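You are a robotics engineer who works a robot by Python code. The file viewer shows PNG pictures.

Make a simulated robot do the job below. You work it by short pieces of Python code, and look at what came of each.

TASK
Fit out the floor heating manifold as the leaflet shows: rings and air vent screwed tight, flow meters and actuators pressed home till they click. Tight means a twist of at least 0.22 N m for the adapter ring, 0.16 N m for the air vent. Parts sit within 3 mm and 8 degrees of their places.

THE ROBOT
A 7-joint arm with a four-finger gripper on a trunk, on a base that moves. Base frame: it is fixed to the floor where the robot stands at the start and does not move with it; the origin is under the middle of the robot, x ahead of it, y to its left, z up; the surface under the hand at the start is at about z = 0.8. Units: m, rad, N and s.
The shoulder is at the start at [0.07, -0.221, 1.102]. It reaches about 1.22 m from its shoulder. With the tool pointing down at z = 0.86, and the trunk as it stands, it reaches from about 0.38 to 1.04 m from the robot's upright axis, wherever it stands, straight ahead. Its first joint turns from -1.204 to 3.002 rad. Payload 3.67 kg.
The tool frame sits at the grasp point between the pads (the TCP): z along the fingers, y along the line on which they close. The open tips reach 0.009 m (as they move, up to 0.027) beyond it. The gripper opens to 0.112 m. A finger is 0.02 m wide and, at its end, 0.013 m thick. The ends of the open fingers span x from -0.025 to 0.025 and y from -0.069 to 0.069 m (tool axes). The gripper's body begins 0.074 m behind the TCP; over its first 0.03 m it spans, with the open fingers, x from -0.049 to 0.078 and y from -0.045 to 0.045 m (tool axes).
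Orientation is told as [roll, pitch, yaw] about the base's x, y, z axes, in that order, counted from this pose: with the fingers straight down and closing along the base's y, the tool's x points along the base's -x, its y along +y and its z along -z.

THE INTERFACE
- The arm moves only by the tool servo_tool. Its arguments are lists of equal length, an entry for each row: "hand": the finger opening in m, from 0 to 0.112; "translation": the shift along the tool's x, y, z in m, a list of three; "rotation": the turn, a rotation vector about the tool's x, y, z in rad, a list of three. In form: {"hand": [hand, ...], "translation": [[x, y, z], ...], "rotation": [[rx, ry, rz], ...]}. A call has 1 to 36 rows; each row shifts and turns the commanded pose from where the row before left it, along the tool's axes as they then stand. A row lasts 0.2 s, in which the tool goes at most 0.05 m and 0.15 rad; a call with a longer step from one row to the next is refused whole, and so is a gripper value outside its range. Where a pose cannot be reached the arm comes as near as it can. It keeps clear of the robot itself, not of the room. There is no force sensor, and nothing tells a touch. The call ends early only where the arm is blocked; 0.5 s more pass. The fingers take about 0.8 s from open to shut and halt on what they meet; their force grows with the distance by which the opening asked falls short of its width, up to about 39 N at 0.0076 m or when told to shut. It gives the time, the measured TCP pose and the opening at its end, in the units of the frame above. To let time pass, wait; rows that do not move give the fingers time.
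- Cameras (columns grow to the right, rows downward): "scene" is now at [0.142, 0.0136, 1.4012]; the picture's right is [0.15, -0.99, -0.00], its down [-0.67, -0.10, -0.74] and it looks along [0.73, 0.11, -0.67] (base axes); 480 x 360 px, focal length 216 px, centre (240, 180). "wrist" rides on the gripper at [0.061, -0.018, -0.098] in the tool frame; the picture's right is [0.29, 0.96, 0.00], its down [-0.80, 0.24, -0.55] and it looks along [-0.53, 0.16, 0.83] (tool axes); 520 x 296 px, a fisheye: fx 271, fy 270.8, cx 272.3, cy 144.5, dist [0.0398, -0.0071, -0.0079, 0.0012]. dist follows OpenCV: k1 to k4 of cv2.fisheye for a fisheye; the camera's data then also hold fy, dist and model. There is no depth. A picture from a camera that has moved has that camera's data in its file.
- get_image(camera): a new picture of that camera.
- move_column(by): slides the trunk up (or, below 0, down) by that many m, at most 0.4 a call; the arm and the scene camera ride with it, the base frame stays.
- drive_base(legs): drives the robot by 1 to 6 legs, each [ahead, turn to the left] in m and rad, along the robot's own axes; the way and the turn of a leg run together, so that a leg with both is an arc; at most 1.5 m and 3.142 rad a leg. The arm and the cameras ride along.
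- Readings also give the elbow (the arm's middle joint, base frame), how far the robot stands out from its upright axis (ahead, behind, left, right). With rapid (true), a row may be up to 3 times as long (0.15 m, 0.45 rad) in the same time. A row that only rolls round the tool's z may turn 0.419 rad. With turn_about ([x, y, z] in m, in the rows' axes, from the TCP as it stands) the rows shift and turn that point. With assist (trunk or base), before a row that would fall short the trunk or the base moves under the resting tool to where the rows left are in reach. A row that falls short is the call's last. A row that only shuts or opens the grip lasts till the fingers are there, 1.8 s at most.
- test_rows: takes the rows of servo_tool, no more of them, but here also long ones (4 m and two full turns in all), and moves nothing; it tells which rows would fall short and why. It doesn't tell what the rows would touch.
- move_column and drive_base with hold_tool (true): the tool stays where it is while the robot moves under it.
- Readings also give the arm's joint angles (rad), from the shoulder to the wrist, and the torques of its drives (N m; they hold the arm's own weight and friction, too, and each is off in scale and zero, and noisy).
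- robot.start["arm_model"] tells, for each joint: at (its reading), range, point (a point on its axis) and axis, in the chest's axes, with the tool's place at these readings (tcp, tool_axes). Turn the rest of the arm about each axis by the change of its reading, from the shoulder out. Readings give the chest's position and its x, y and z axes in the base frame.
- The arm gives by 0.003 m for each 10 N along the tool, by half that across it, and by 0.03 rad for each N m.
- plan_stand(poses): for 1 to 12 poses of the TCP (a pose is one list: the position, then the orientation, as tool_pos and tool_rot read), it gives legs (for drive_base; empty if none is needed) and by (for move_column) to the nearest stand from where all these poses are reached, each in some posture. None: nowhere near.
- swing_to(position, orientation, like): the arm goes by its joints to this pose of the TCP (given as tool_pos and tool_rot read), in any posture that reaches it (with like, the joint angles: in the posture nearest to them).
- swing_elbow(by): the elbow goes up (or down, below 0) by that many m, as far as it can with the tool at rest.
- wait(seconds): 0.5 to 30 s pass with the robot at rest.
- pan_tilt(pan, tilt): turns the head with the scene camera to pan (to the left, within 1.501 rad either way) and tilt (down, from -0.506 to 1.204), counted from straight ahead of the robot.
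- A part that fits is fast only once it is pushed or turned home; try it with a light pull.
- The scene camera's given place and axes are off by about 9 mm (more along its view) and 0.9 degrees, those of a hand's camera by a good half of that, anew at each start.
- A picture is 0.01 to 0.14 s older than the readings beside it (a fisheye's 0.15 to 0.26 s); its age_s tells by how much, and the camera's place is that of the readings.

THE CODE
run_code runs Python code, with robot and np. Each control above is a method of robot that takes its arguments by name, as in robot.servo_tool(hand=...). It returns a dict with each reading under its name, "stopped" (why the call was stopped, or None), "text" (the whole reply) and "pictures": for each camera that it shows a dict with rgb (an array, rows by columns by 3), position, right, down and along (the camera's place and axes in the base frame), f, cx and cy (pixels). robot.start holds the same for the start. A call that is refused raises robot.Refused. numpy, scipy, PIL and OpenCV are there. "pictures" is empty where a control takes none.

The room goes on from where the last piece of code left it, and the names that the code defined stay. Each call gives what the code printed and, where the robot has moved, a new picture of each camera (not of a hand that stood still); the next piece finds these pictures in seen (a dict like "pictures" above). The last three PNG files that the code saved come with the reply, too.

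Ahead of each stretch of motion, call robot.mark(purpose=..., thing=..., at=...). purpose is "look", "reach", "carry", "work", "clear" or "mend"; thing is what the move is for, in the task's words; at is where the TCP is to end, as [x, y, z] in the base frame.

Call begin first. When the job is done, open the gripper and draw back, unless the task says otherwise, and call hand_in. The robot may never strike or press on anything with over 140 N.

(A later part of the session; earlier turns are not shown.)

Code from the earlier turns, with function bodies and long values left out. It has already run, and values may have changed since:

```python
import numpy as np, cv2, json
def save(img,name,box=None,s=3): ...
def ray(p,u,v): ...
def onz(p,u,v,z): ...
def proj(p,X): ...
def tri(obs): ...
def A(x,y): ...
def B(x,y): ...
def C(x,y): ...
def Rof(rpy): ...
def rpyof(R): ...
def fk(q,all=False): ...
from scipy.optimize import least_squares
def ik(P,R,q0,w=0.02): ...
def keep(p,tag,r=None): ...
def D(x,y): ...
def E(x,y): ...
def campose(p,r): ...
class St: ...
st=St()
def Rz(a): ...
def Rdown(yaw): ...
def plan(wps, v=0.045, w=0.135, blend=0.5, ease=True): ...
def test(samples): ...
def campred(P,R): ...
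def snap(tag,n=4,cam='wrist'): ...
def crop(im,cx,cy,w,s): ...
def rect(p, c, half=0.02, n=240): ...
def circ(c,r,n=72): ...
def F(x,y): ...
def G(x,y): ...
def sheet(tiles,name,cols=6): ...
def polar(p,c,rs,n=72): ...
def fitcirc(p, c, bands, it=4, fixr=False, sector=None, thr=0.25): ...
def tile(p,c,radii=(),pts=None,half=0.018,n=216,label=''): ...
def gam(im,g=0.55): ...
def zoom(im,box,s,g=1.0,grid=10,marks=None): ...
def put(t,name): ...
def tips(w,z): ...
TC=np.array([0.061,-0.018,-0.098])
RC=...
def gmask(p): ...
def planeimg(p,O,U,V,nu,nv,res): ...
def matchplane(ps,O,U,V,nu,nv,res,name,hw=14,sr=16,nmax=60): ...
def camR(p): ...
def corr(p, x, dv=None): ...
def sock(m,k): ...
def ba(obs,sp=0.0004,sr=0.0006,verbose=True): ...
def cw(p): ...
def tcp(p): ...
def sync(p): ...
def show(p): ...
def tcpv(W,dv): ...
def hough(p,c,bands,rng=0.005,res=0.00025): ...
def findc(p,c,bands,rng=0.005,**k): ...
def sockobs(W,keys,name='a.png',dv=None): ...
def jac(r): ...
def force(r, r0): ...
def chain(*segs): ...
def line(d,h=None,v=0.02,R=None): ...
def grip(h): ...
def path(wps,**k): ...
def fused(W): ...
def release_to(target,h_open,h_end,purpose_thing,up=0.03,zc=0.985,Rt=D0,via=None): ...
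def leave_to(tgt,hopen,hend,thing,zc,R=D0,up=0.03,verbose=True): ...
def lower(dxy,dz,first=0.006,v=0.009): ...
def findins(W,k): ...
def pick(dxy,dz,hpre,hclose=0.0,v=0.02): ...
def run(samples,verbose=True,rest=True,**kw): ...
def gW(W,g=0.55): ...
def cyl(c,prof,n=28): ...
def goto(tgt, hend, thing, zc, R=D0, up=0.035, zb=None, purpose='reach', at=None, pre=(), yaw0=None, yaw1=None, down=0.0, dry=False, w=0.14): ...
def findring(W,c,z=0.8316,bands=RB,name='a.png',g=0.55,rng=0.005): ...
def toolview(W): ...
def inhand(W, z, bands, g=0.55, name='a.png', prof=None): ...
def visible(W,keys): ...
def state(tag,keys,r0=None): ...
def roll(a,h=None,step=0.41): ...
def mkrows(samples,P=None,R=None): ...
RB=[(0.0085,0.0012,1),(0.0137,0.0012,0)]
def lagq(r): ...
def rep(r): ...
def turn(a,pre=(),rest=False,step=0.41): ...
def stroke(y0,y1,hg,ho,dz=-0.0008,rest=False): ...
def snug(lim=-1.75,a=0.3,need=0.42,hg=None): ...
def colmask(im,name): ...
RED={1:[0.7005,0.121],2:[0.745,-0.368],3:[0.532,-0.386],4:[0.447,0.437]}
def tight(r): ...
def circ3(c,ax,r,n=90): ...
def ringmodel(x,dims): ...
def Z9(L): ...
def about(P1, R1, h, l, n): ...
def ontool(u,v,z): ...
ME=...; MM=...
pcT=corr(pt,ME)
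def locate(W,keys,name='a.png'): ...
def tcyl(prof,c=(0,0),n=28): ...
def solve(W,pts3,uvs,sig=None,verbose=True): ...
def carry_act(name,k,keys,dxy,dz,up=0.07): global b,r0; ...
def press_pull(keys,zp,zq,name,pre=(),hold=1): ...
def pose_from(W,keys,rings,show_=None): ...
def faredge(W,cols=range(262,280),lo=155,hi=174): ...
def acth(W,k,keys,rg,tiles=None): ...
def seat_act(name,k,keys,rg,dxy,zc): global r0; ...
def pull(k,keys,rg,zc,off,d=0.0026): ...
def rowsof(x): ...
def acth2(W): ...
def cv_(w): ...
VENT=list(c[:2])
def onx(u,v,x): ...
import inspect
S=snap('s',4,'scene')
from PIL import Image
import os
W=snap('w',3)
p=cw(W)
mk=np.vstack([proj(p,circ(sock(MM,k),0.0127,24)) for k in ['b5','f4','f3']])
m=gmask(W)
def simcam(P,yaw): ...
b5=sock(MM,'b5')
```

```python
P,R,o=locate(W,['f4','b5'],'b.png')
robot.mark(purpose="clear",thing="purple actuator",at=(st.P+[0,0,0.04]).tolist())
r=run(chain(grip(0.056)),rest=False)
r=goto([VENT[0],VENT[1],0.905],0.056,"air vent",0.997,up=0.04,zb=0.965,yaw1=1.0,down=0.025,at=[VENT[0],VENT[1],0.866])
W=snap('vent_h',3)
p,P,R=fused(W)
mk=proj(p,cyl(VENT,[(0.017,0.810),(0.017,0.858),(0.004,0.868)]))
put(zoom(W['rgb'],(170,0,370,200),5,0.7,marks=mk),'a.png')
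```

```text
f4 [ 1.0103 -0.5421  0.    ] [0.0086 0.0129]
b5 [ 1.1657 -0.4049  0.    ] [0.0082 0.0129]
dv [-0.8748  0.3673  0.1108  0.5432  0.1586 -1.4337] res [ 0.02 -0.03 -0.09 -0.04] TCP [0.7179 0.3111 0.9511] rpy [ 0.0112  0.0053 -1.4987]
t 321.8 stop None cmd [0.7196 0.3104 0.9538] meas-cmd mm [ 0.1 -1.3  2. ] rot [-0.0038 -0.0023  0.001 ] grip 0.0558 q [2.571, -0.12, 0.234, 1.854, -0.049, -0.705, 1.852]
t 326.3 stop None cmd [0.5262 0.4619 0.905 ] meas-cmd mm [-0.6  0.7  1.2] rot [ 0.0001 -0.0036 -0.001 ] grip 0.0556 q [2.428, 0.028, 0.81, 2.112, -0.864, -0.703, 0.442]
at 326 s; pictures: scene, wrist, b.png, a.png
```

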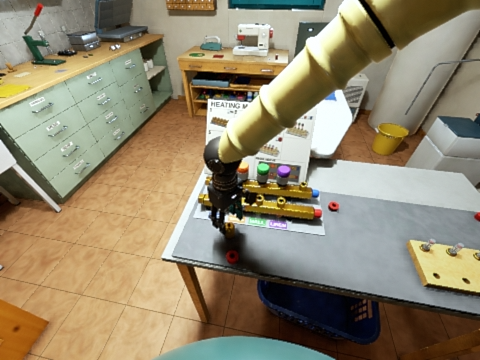

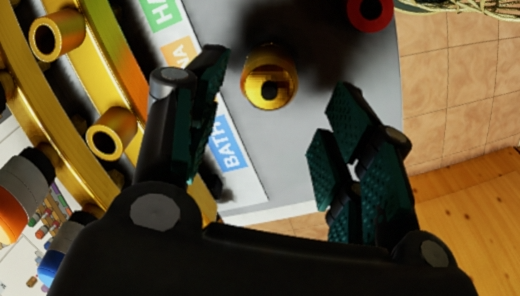

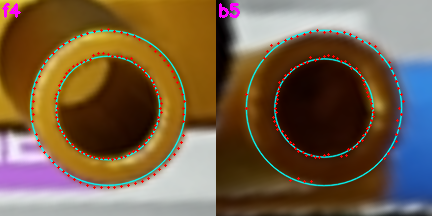

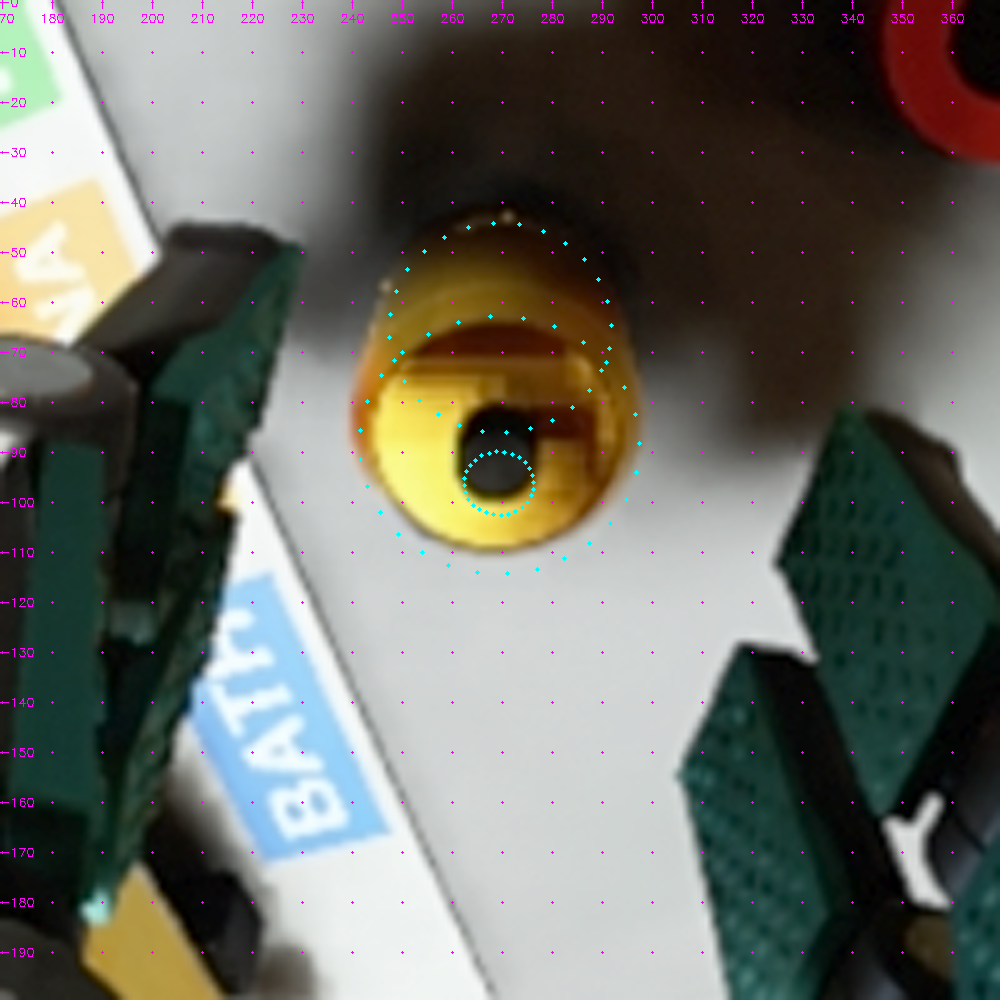

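```python
print(visible(W,['f1','f2','f3']))
P,R,o=locate(W,['f1','f2'],'b.png')
p=corr(gW(W,0.7),ME,W['dv'])
ts=[]
for z in [0.856,0.860]:
    cc,R_,pts=findc(p,[VENT[0],VENT[1],z],[(0.0148,0.0012,-1)],rng=0.004);print(z,cc,R_,cc-P);ts.append(tile(p,cc,R_,pts,half=0.03,n=480))
for z in [0.866]:
    cc,R_,pts=findc(p,[VENT[0],VENT[1],z],[(0.0042,0.0008,1)],rng=0.004,sector=[(np.degrees(1.0),90)]);print(z,cc,R_,cc-P);ts.append(tile(p,cc,R_,pts,half=0.03,n=480))
sheet(ts,'a.png',3)
put(zoom(W['rgb'],(230,30,310,120),11,0.45,grid=10),'c.png')
```

```text
[('f1', np.float64(0.0)), ('f2', np.float64(0.69)), ('f3', np.float64(1.0))]
f1 [ 1.4285 -2.3065  0.    ] [0.0077 0.0129]
f2 [-0.4356 -0.3483  0.    ] [0.0083 0.013 ]
dv [-2.4119 -0.7555  2.3484  0.3276  0.0635  3.2779] res [ 1.27  0.1  -1.   -0.12] TCP [0.5211 0.4627 0.9091] rpy [-0.0035 -0.0008  1.0018]
0.856 [0.5228 0.4622 0.856 ] [0.015] [ 0.0017 -0.0005 -0.0531]
0.86 [0.5223 0.4607 0.86  ] [0.0146] [ 0.0012 -0.0021 -0.0491]
0.866 [0.5224 0.4619 0.866 ] [0.0048] [ 0.0013 -0.0009 -0.0431]
at 326 s; pictures: b.png, a.png, c.png
```

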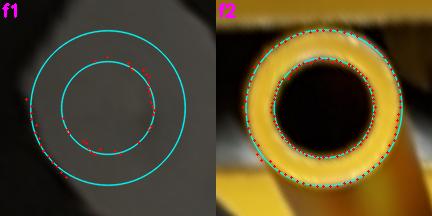

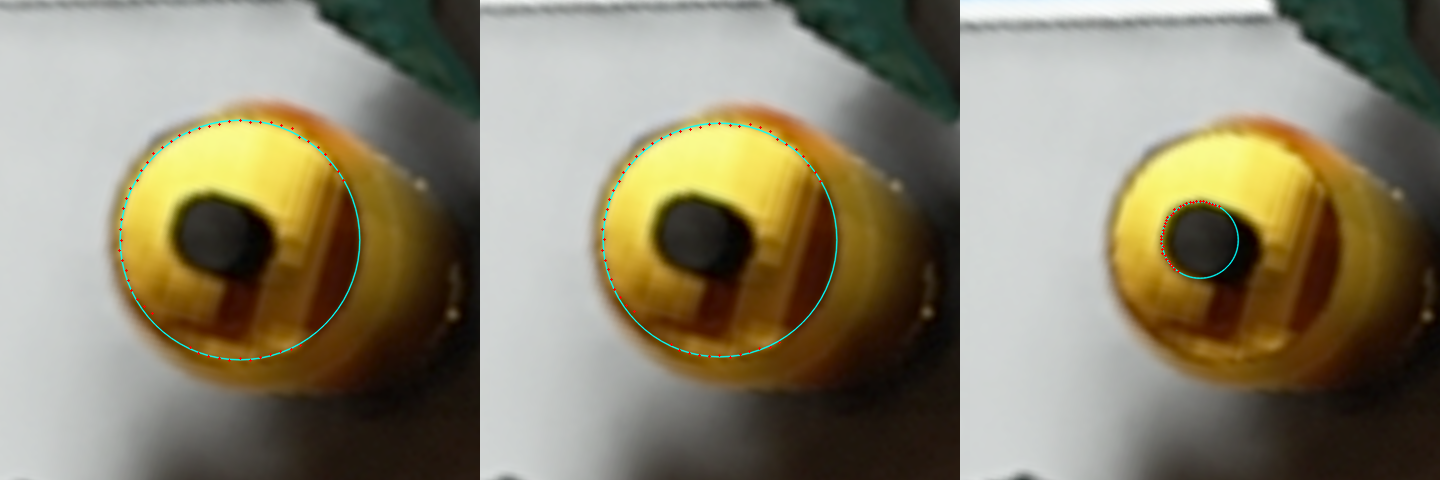

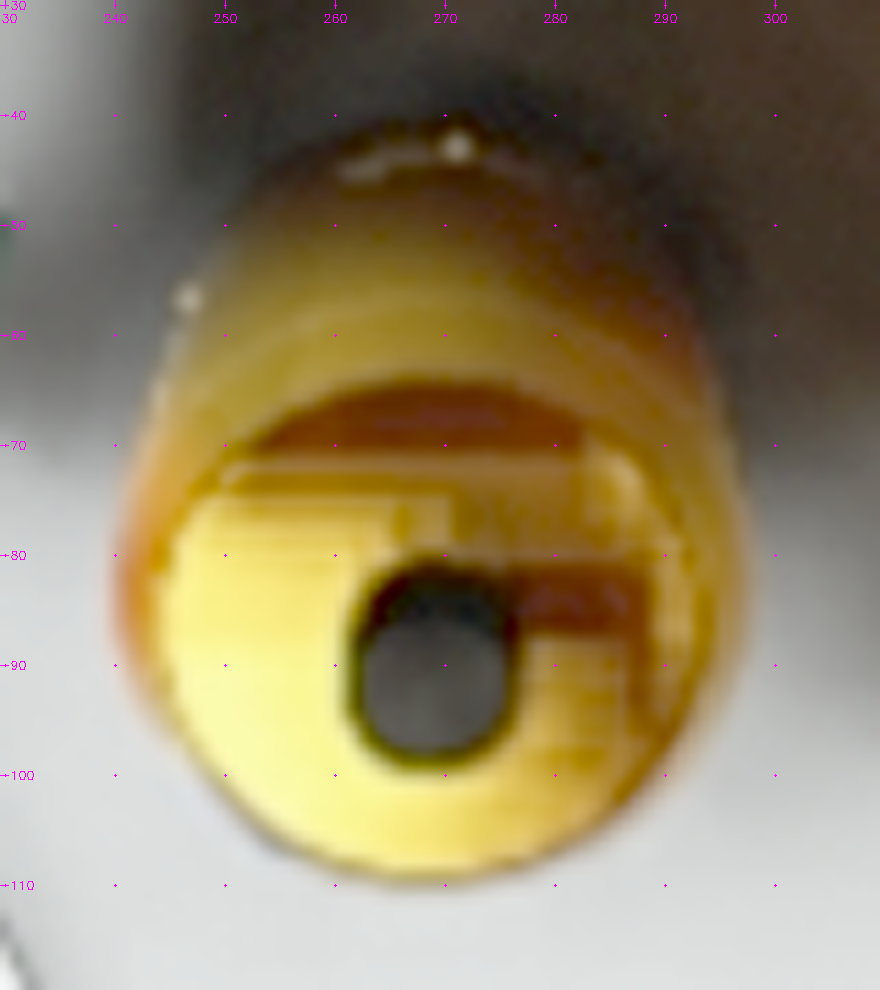

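```python
P,R,o=locate(W,['f2','f3'],'b.png')
p=corr(gW(W,0.7),ME,W['dv'])
def onz(p,u,v,z):
    d=ray(p,u,v);o=np.array(p['position']);return o+d*(z-o[2])/d[2]
# picked outline points
bot=[(270,40.3),(260,41.5),(254,45.5),(280,42.3)]
sh=[(239.8,83),(297.6,82),(268,55.5),(252,60),(284,60.5),(242,93),(294.5,94)]
top=[(268,64),(243.3,84),(294.2,85),(268,110),(253,104.5),(285,104),(252,69.5),(285,70)]
cap=[(268.3,99.8),(261.2,92),(276.7,92)]
def res(x):
    c=x[:2];o=[]
    for pts,r_,z in [(bot,x[2],0.810),(sh,x[2],x[3]),(top,x[4],x[5])]:
        o+=[np.linalg.norm(onz(p,u,v,z)[:2]-c)-r_ for u,v in pts]
    return np.array(o)*1000
s=least_squares(res,[VENT[0],VENT[1],0.0175,0.852,0.0155,0.858],x_scale=0.001);print(s.x,np.round(s.fun,2),s.x[:2]-P[:2])
x=s.x
mk=proj(p,cyl(x[:2],[(x[2],0.810),(x[2],x[3]),(x[4],x[5]),(0.0047,x[5]),(0.0047,x[5]+0.008)],40))
put(zoom(W['rgb'],(230,30,310,120),11,0.45,grid=10,marks=mk),'c.png')
```

```text
f2 [-0.4356 -0.3483  0.    ] [0.0083 0.013 ]
f3 [-0.1104 -0.3008  0.    ] [0.0084 0.0131]
dv [ 0.3961  0.1112 -0.1534  1.3733 -0.0169  0.1223] res [-0.06  0.17  0.1  -0.12] TCP [0.5241 0.4636 0.9067] rpy [-0.003  -0.0017  0.9986]
[0.5251 0.4609 0.0179 0.8537 0.015  0.8606] [-0.19  0.13 -0.25  0.26 -0.04  0.1   0.1   0.26 -0.36  0.06 -0.07 -0.13  0.23  0.43  0.06 -0.23 -0.13  0.01 -0.23] [ 0.001  -0.0028]
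at 326 s; pictures: b.png, c.png
```

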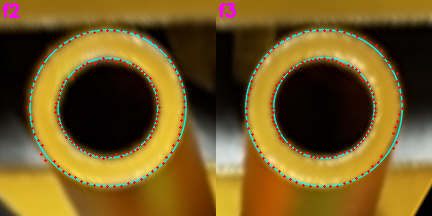

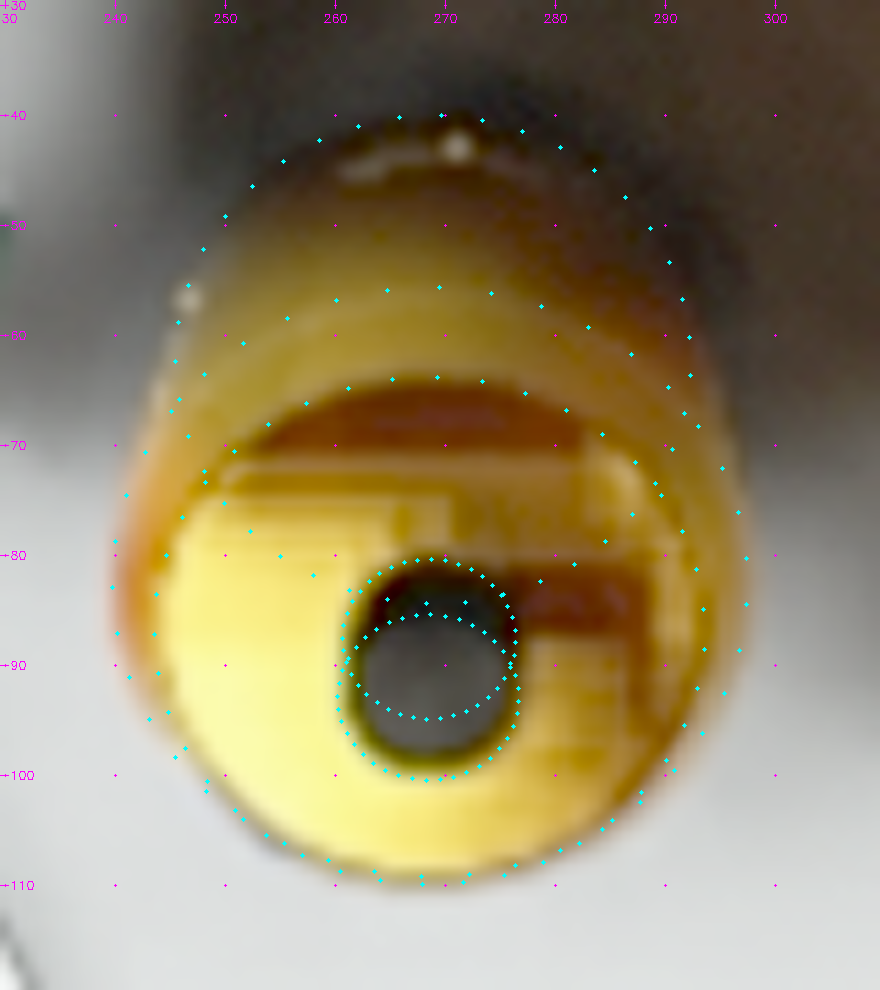

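```python
robot.mark(purpose="reach",thing="air vent",at=(st.P+[0.001,-0.0028,-0.0447]).tolist())
r=pick([0.001,-0.0028],-0.0447,0.05,0.029,v=0.02)
import time;time.sleep(0.3)
W=snap('vent_g',3)
prof=[(0.0178,0.052),(0.0178,0.0083),(0.015,0.0014),(0.0047,0.0014),(0.0047,-0.0066)]
put(zoom(W['rgb'],(200,30,350,170),7,0.55,grid=10,marks=tcyl(prof,n=36)),'c.png')
print(r['joint torques'])
```

```text
t 327.8 stop None cmd [0.5272 0.4591 0.8603] meas-cmd mm [-2.2  0.4 -0. ] rot [ 0.0011 -0.0019 -0.003 ] grip 0.0348 q [2.384, -0.024, 0.754, 2.117, -0.916, -0.618, 0.48]
[28.8, 14.36, 12.2, -5.96, 0.14, 0.17, -0.2]
at 328 s; pictures: scene, wrist, c.png
```

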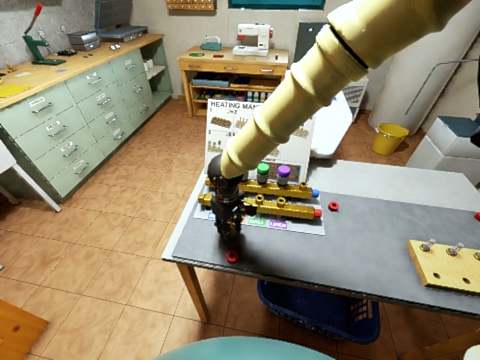

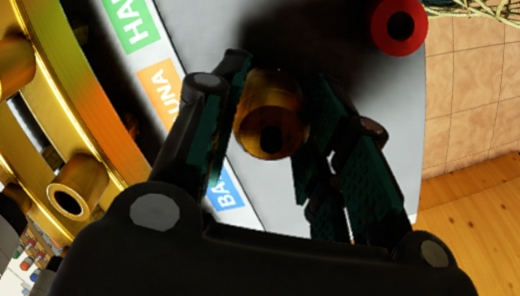

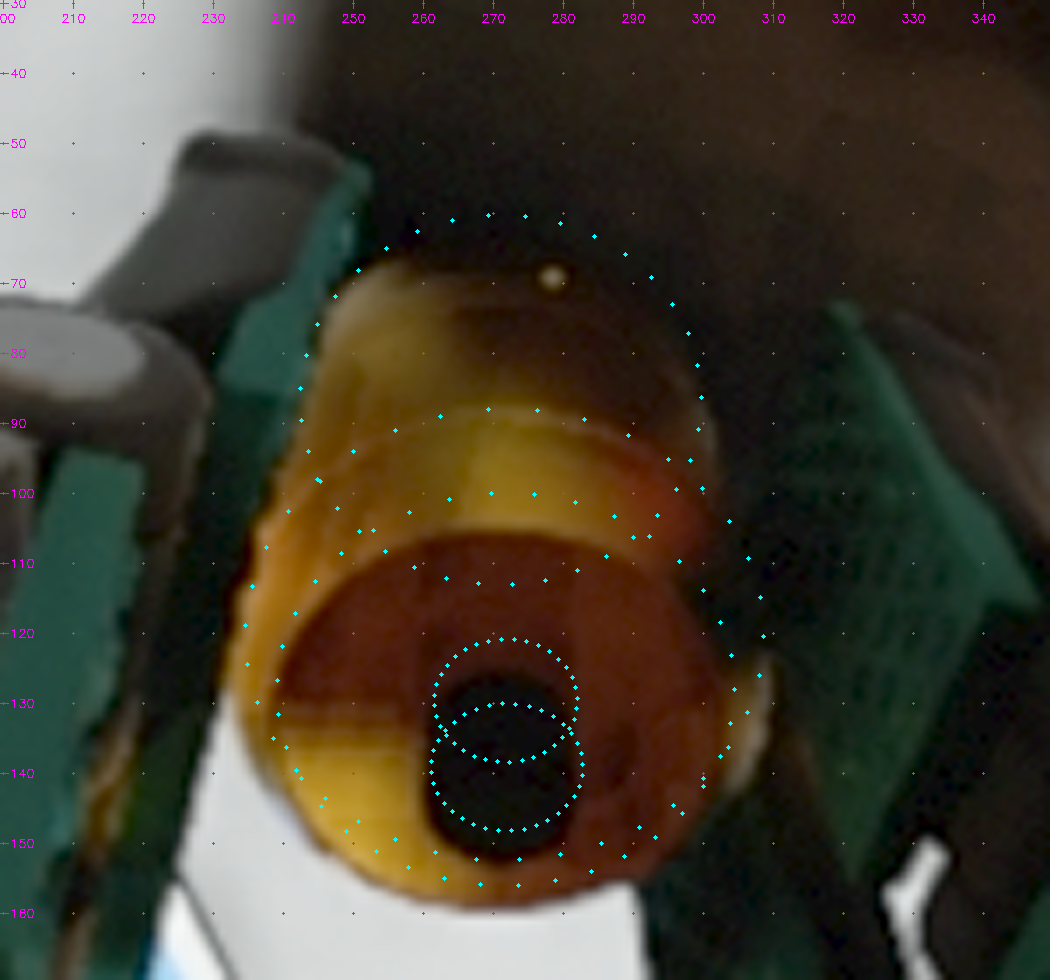

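```python
W=snap('vent_g',8)
put(zoom(W['rgb'],(220,45,325,170),8,0.33,grid=10),'b.png')
c=inhand(W,0.0014,[(0.015,0.0012,0)],g=0.45,name='a.png')
c=inhand(W,-0.001,[(0.015,0.0012,0)],g=0.45,name='a.png')
print(visible(W,['f1','f2']))
```

```text
in hand [-0.0025  0.0002  0.0014] [0.0151]
in hand [-0.0011 -0.0002 -0.001 ] [0.0148]
[('f1', np.float64(0.0)), ('f2', np.float64(1.0))]
at 328 s; pictures: b.png, a.png
```

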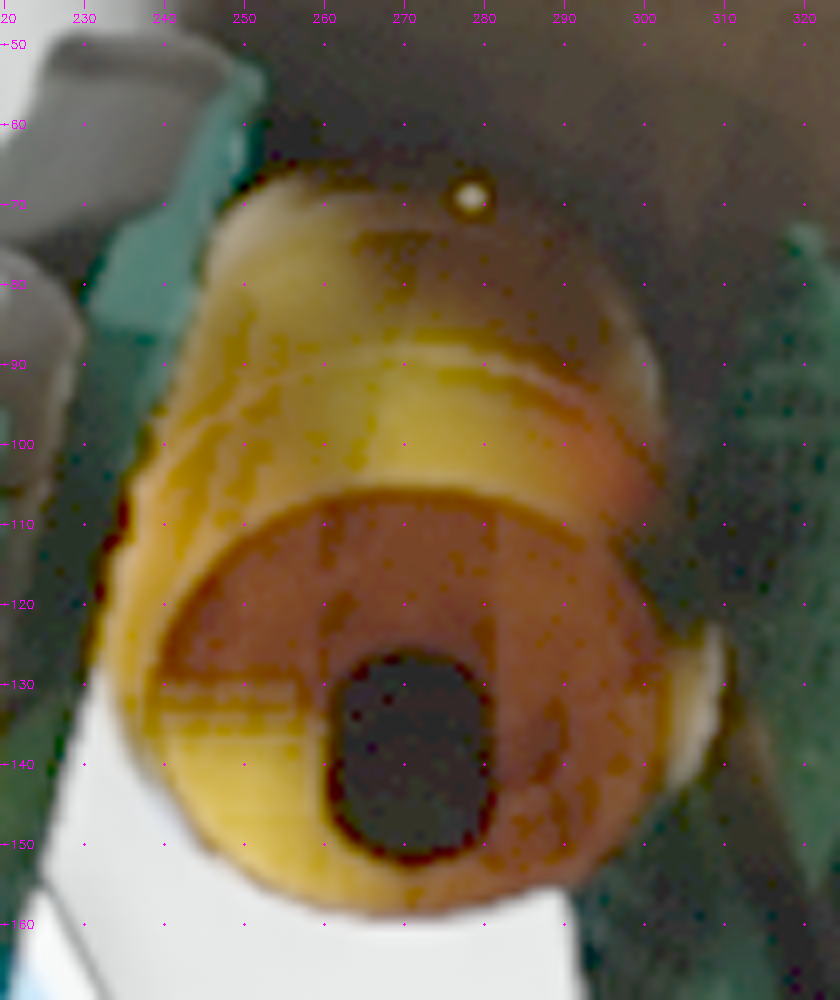

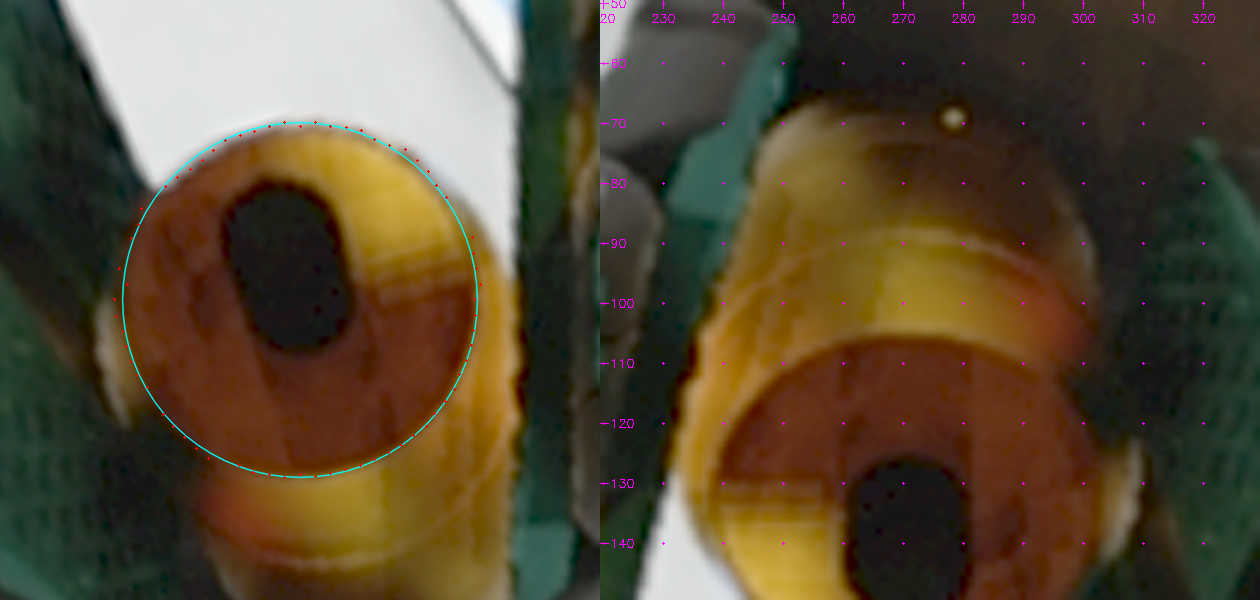

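```python
Wg=W
b=sock(MM,'b5')
yw=3.6
off=Rdown(yw)@np.array([-0.0018,0,0])
tgt=np.array([b[0]-off[0],b[1]-off[1],0.954])
r=goto(tgt,0.029,"air vent",0.985,up=0.06,zb=1.012,yaw1=yw,down=0.04,purpose="carry",at=[b[0],b[1],0.938])
W=snap('vent_b5',4)
print(visible(W,['f2','f3','f4']),r['joint torques'])
put(zoom(W['rgb'],(220,45,325,170),8,0.5,grid=10),'c.png')
```

```text
t 332.9 stop None cmd [0.7213 0.2381 0.954 ] meas-cmd mm [-2.2 -1.   1. ] rot [ 0.0009 -0.0018 -0.0048] grip 0.0348 q [2.075, 0.675, 1.073, 1.899, -1.246, -1.3, -2.463]
[('f3', np.float64(0.0)), ('f4', np.float64(0.0))] [34.47, -8.93, 24.91, -4.39, 0.26, 0.31, -0.11]
at 333 s; pictures: scene, wrist, c.png
```

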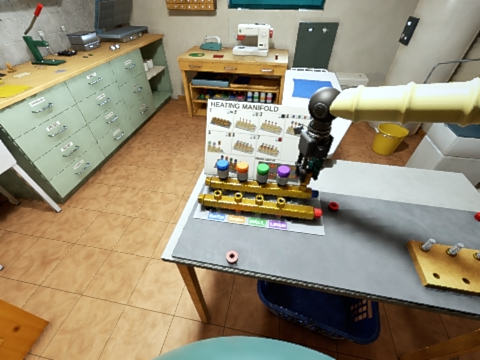

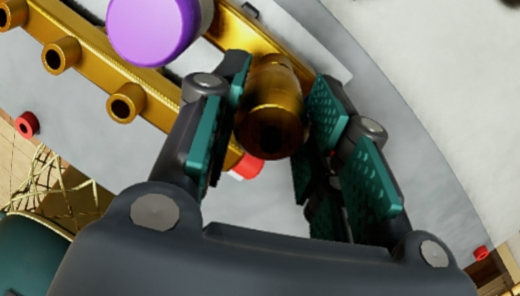

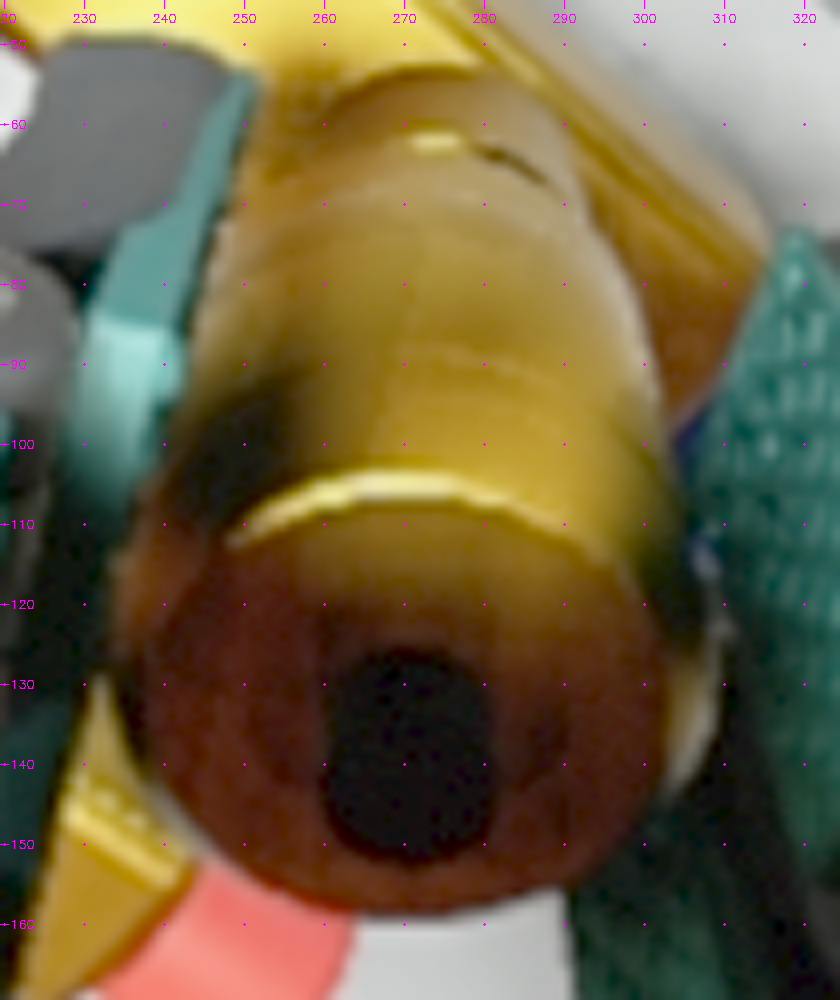

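```python
W=snap('vent_b5',8)
P,R,o=locate(W,['f3','f4'],'b.png')
p=corr(W,ME,W['dv'])
print('b in tool',R.T@(b-P))
mk=proj(p,cyl(b,[(0.0127,0.8921),(0.0083,0.8921),(0.0127,0.875)],40))
t1=zoom(W['rgb'],(235,40,315,110),9,0.8,grid=10,marks=mk)
t2=zoom(W['rgb'],(235,40,315,110),9,0.8,grid=10,marks=tcyl([(0.018,0.051),(0.018,0.02),(0.015,0.001)],(-0.002,0),40))
im=W['rgb'].astype(float);hp=np.clip(128+4*(im-cv2.GaussianBlur(im,(0,0),2.5)),0,255).astype(np.uint8)
t3=zoom(hp,(235,40,315,110),9,1,grid=10)
im=Wg['rgb'].astype(float);im=gam(Wg['rgb'],0.4).astype(float);hp=np.clip(128+3*(im-cv2.GaussianBlur(im,(0,0),2.5)),0,255).astype(np.uint8)
t4=zoom(hp,(235,40,315,110),9,1,grid=10)
sheet([t1,t2,t3,t4],'c.png',2)
```

```text
f3 [ 0.7311 -0.1401  0.    ] [0.0083 0.0131]
f4 [ 0.9031 -0.3321  0.    ] [0.0083 0.013 ]
dv [-0.7571 -0.0129 -0.0527  0.6979  0.2689 -0.8628] res [ 0.11  0.05 -0.17  0.03] TCP [0.7181 0.2385 0.9558] rpy [-0.0001  0.0006 -2.6871]
b in tool [0.0009 0.0018 0.0637]
at 333 s; pictures: b.png, c.png
```

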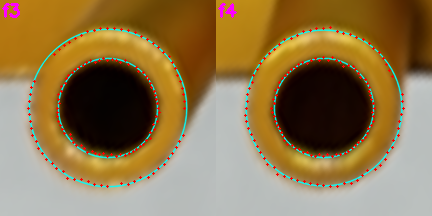

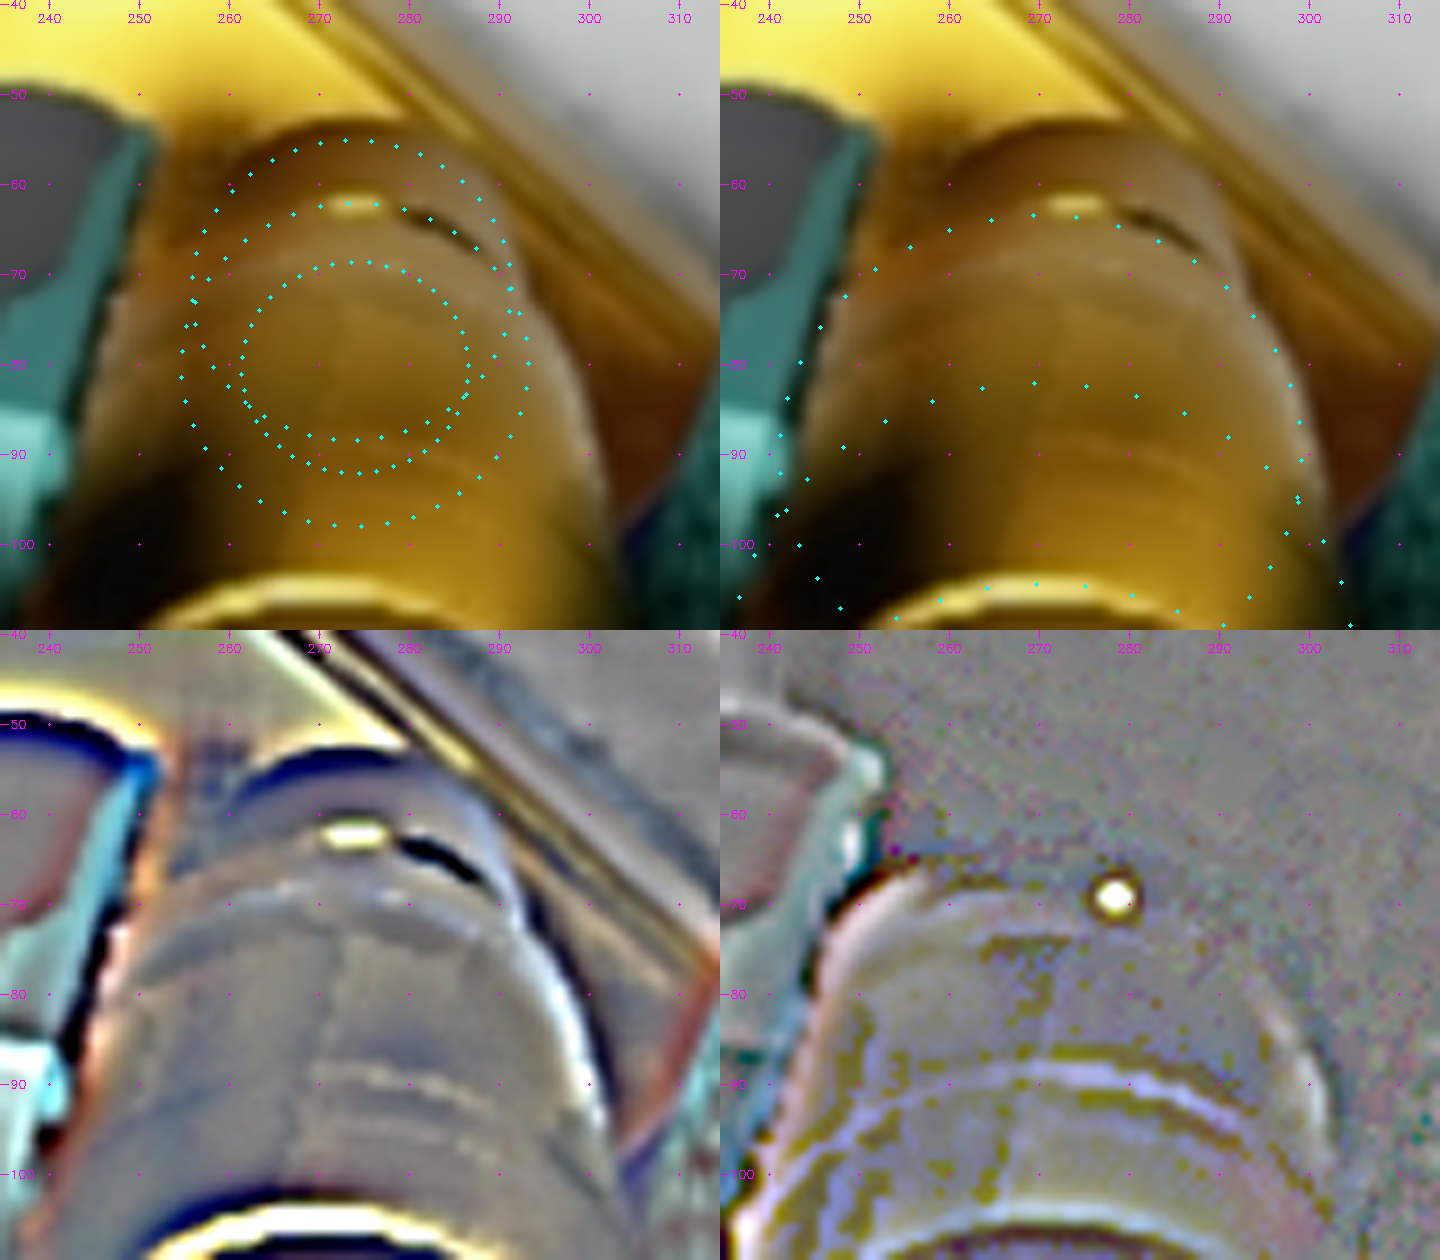

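```python
r0=st.r
d=R@np.array([0.0029,0.0014,0]);print(d)
robot.mark(purpose="carry",thing="air vent",at=(st.P+[d[0],d[1],-0.018]).tolist())
r=lower(d[:2],-0.018,first=0.005,v=0.007)
W,P,R=state('v1',['f3','f4'],r0)
print('b in tool',R.T@(b-P),rpyof(R))
put(zoom(W['rgb'],(220,45,325,170),8,0.7,grid=10,marks=tcyl([(0.018,0.051),(0.015,0.001)],(-0.002,0),40)),'c.png')
```

```text
[0.0032 0.     0.    ]
t 333.9 stop None cmd [0.7245 0.2381 0.936 ] meas-cmd mm [-2.  -1.3  2.3] rot [ 0.      0.     -0.0048] grip 0.0348 q [2.058, 0.668, 1.056, 1.895, -1.264, -1.278, -2.463]
v1 TCP [0.7212 0.2378 0.9373] b-P mm [ -1.5  -0.5 -45.1] z-cmd mm 1.3 tq [33.73, -7.79, 24.2, -5.96, -0.12, 0.67, -0.14] [ 3.2 -1.3 -1.6]
b in tool [-0.0016 -0.0002  0.0451] [ 0.0006  0.0005 -2.687 ]
at 334 s; pictures: scene, wrist, c.png
```

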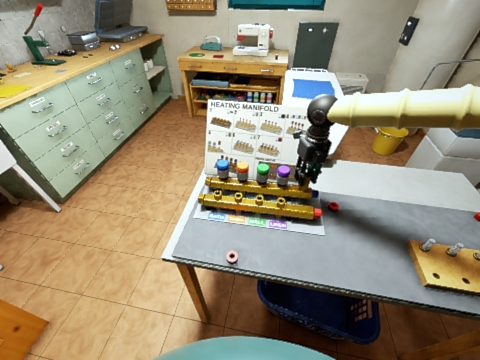

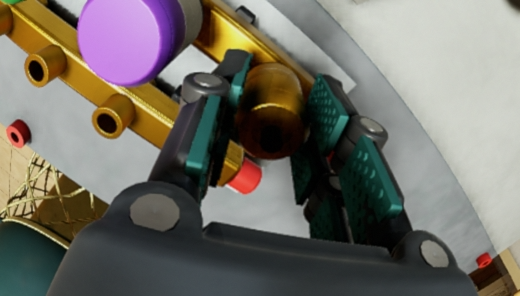

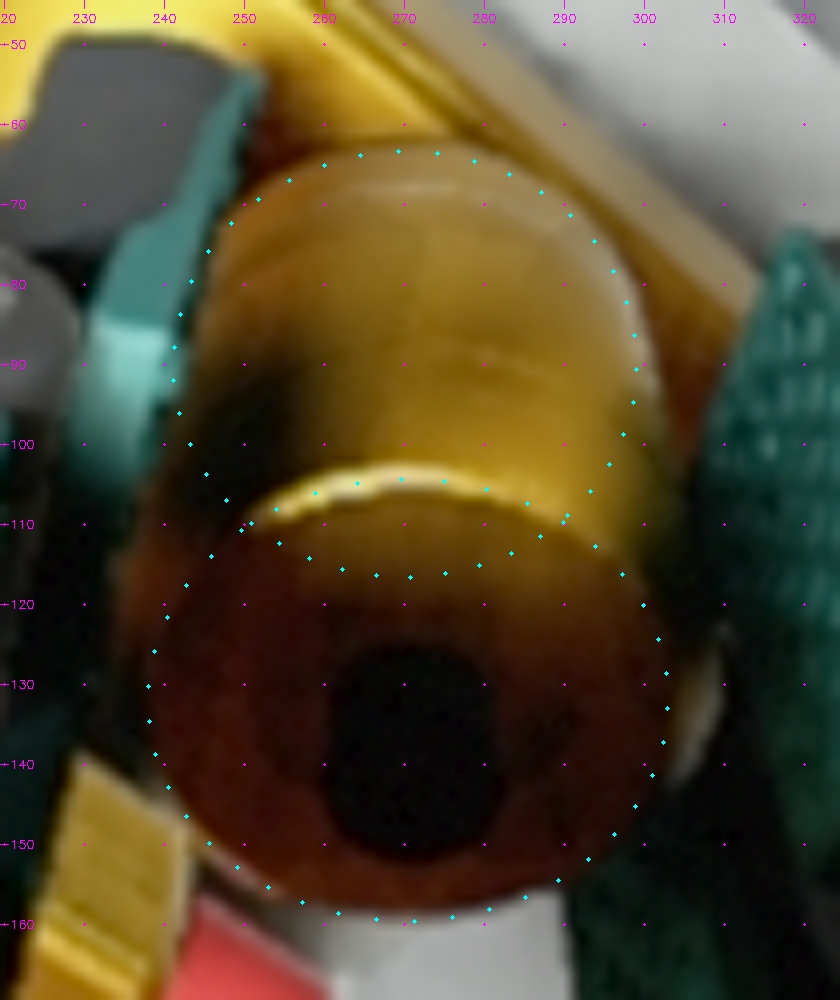

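```python
robot.mark(purpose="work",thing="air vent",at=(st.P+[0,0,-0.004]).tolist())
r1=st.r
r=run(chain(line([0,0,-0.004],v=0.003)))
W,P,R=state('v2',['f3','f4'],r1)
print('b in tool',R.T@(b-P),rpyof(R))
c=inhand(W,0.001,[(0.015,0.0012,0)],g=0.45,name='a.png')
```

```text
t 334.8 stop None cmd [0.7245 0.2381 0.932 ] meas-cmd mm [-2.  -1.3  6.2] rot [ 0.      0.     -0.0048] grip 0.0348 q [2.058, 0.668, 1.054, 1.894, -1.262, -1.276, -2.464]
v2 TCP [0.721  0.2378 0.9373] b-P mm [ -1.3  -0.5 -45.1] z-cmd mm 5.3 tq [29.95, -10.02, 19.03, -5.32, -0.53, 0.86, -0.23] [ 1.8  1.5 -8.7]
b in tool [-0.0015 -0.0001  0.0451] [ 0.0007  0.0005 -2.6872]
in hand [-0.0022 -0.      0.001 ] [0.0145]
at 335 s; pictures: scene, wrist, a.png
```

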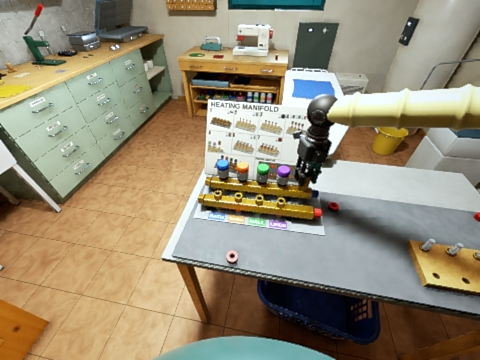

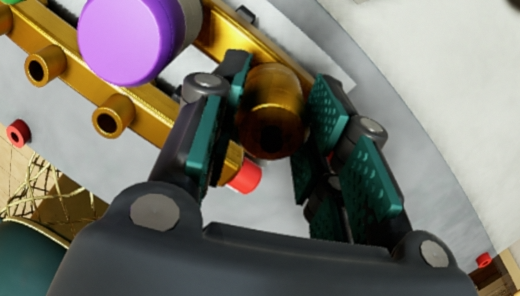

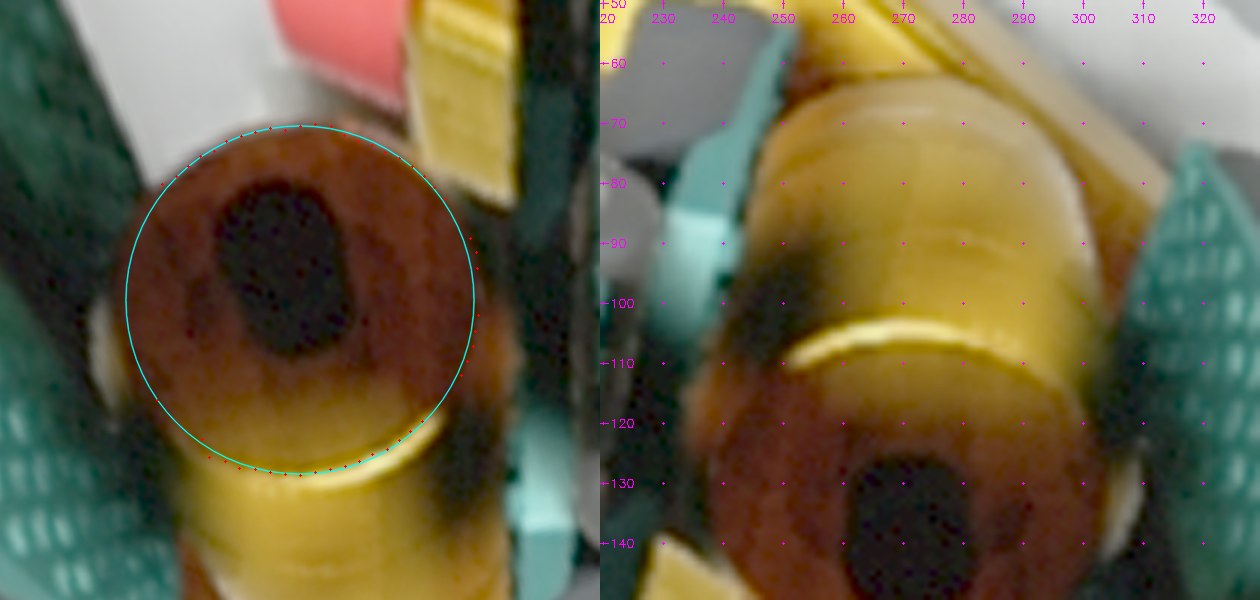

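```python
n=13
try:
    print(robot.test_rows(hand=[0.030]*n,translation=[[0,0,0]]*n,rotation=[[0,0,0.398]]*n,turn_about=[-0.0017,0,0])['text'])
except Exception as e: print('E',e)
```

```text
every row is in reach
at 335 s; pictures: scene, wrist
```

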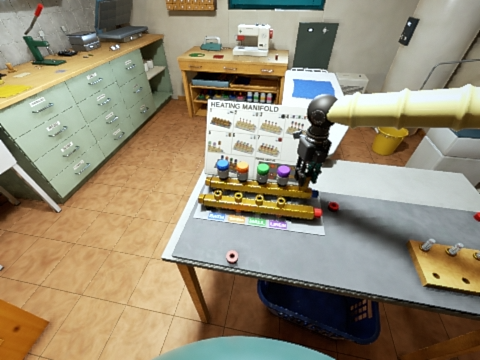

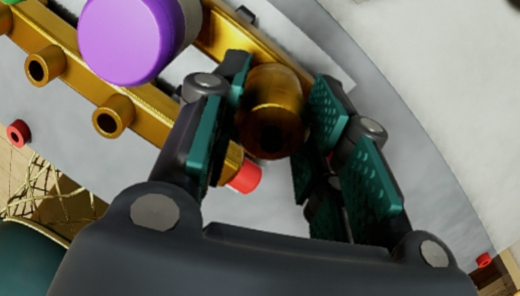

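```python
robot.mark(purpose="work",thing="air vent",at=[b[0],b[1],0.935])
st.tot=0
def turn_ab(a,l,n):
    l=np.array(l,float)
    r=robot.servo_tool(hand=[st.h]*(n+1),translation=[[0,0,0]]*(n+1),rotation=[[0,0,a/n]]*n+[[0,0,0]],turn_about=l.tolist())
    R1=st.R@Rz(a);st.P=st.P+st.R@l-R1@l;st.R=R1;st.r=r;st.yaw-=a;st.tot+=a;rep(r);return r
try:
    r=turn_ab(5.17,[-0.0016,0,0],13)
    W,P,R=state('v3',['f4'],r1)
    print('b in tool',R.T@(b-P),rpyof(R))
    c=inhand(W,0.001,[(0.015,0.0012,0)],g=0.45,name='a.png')
except robot.Refused as e: print('refused',e)
```

```text
t 337.8 stop None turned 5.17 yaw -1.57 lag 0.002 tq7 -0.18 tq56 [0.92, 0.45] grip 0.0343 err mm [-1.5  0.   2.8] q7 2.213
Traceback (most recent call last):
  File "code89", line 15, in locate
    o=sockobs(W,keys,name)
  File "code25", line 20, in sockobs
    c,R_,pts=findc(p,sock(MM,k),SB)
             ~~~~~^^^^^^^^^^^^^^^^^
  File "code25", line 16, in findc
    def findc(p,c,bands,rng=0.005,**k): return fitcirc(p,hough(p,c,bands,rng),bands,**k)
                                               ~~~~~~~^^^^^^^^^^^^^^^^^^^^^^^^^^^^^^^^^^
  File "code13", line 25, in fitcirc
    pts=np.array(pts);J=pts[:,2].astype(int)
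                        ~~~^^^^^
IndexError: too many indices for array: array is 1-dimensional, but 2 were indexed
at 338 s; pictures: scene, wrist
```

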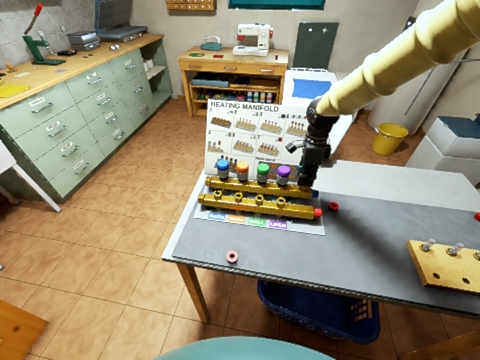

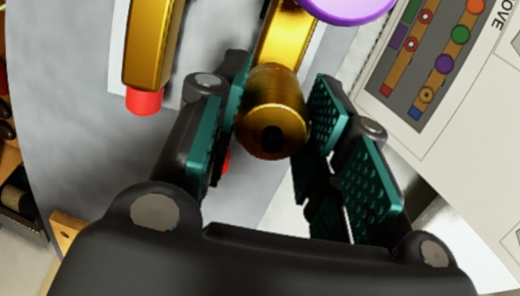

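```python
W=snap('v3',4)
print(fused(W)[1],W['tool_pos'],st.P,st.r['joint torques'],st.r['joint angles'])
c=inhand(W,0.001,[(0.015,0.0012,0)],g=0.6,name='a.png')
p,P,R=fused(W)
b4=sock(MM,'b4')
mk=np.vstack([proj(p,circ([b4[0],b4[1],0.9495],0.020,60)),proj(p,circ([b4[0],b4[1],0.94],0.021,60)),tcyl([(0.018,0.051),(0.015,0.001)],(-0.002,0),40)])
put(zoom(W['rgb'],(200,0,400,170),6,0.7,grid=10,marks=mk),'c.png')
```

```text
[0.7212 0.2392 0.934 ] [0.7216 0.239  0.9348] [0.7231 0.239  0.932 ] [29.89, -2.42, 13.12, -8.67, 0.92, 0.45, -0.18] [2.499, 0.173, 0.339, 1.901, -0.529, -0.726, 2.213]
in hand [-0.0015  0.0006  0.001 ] [0.0155]
at 338 s; pictures: a.png, c.png
```

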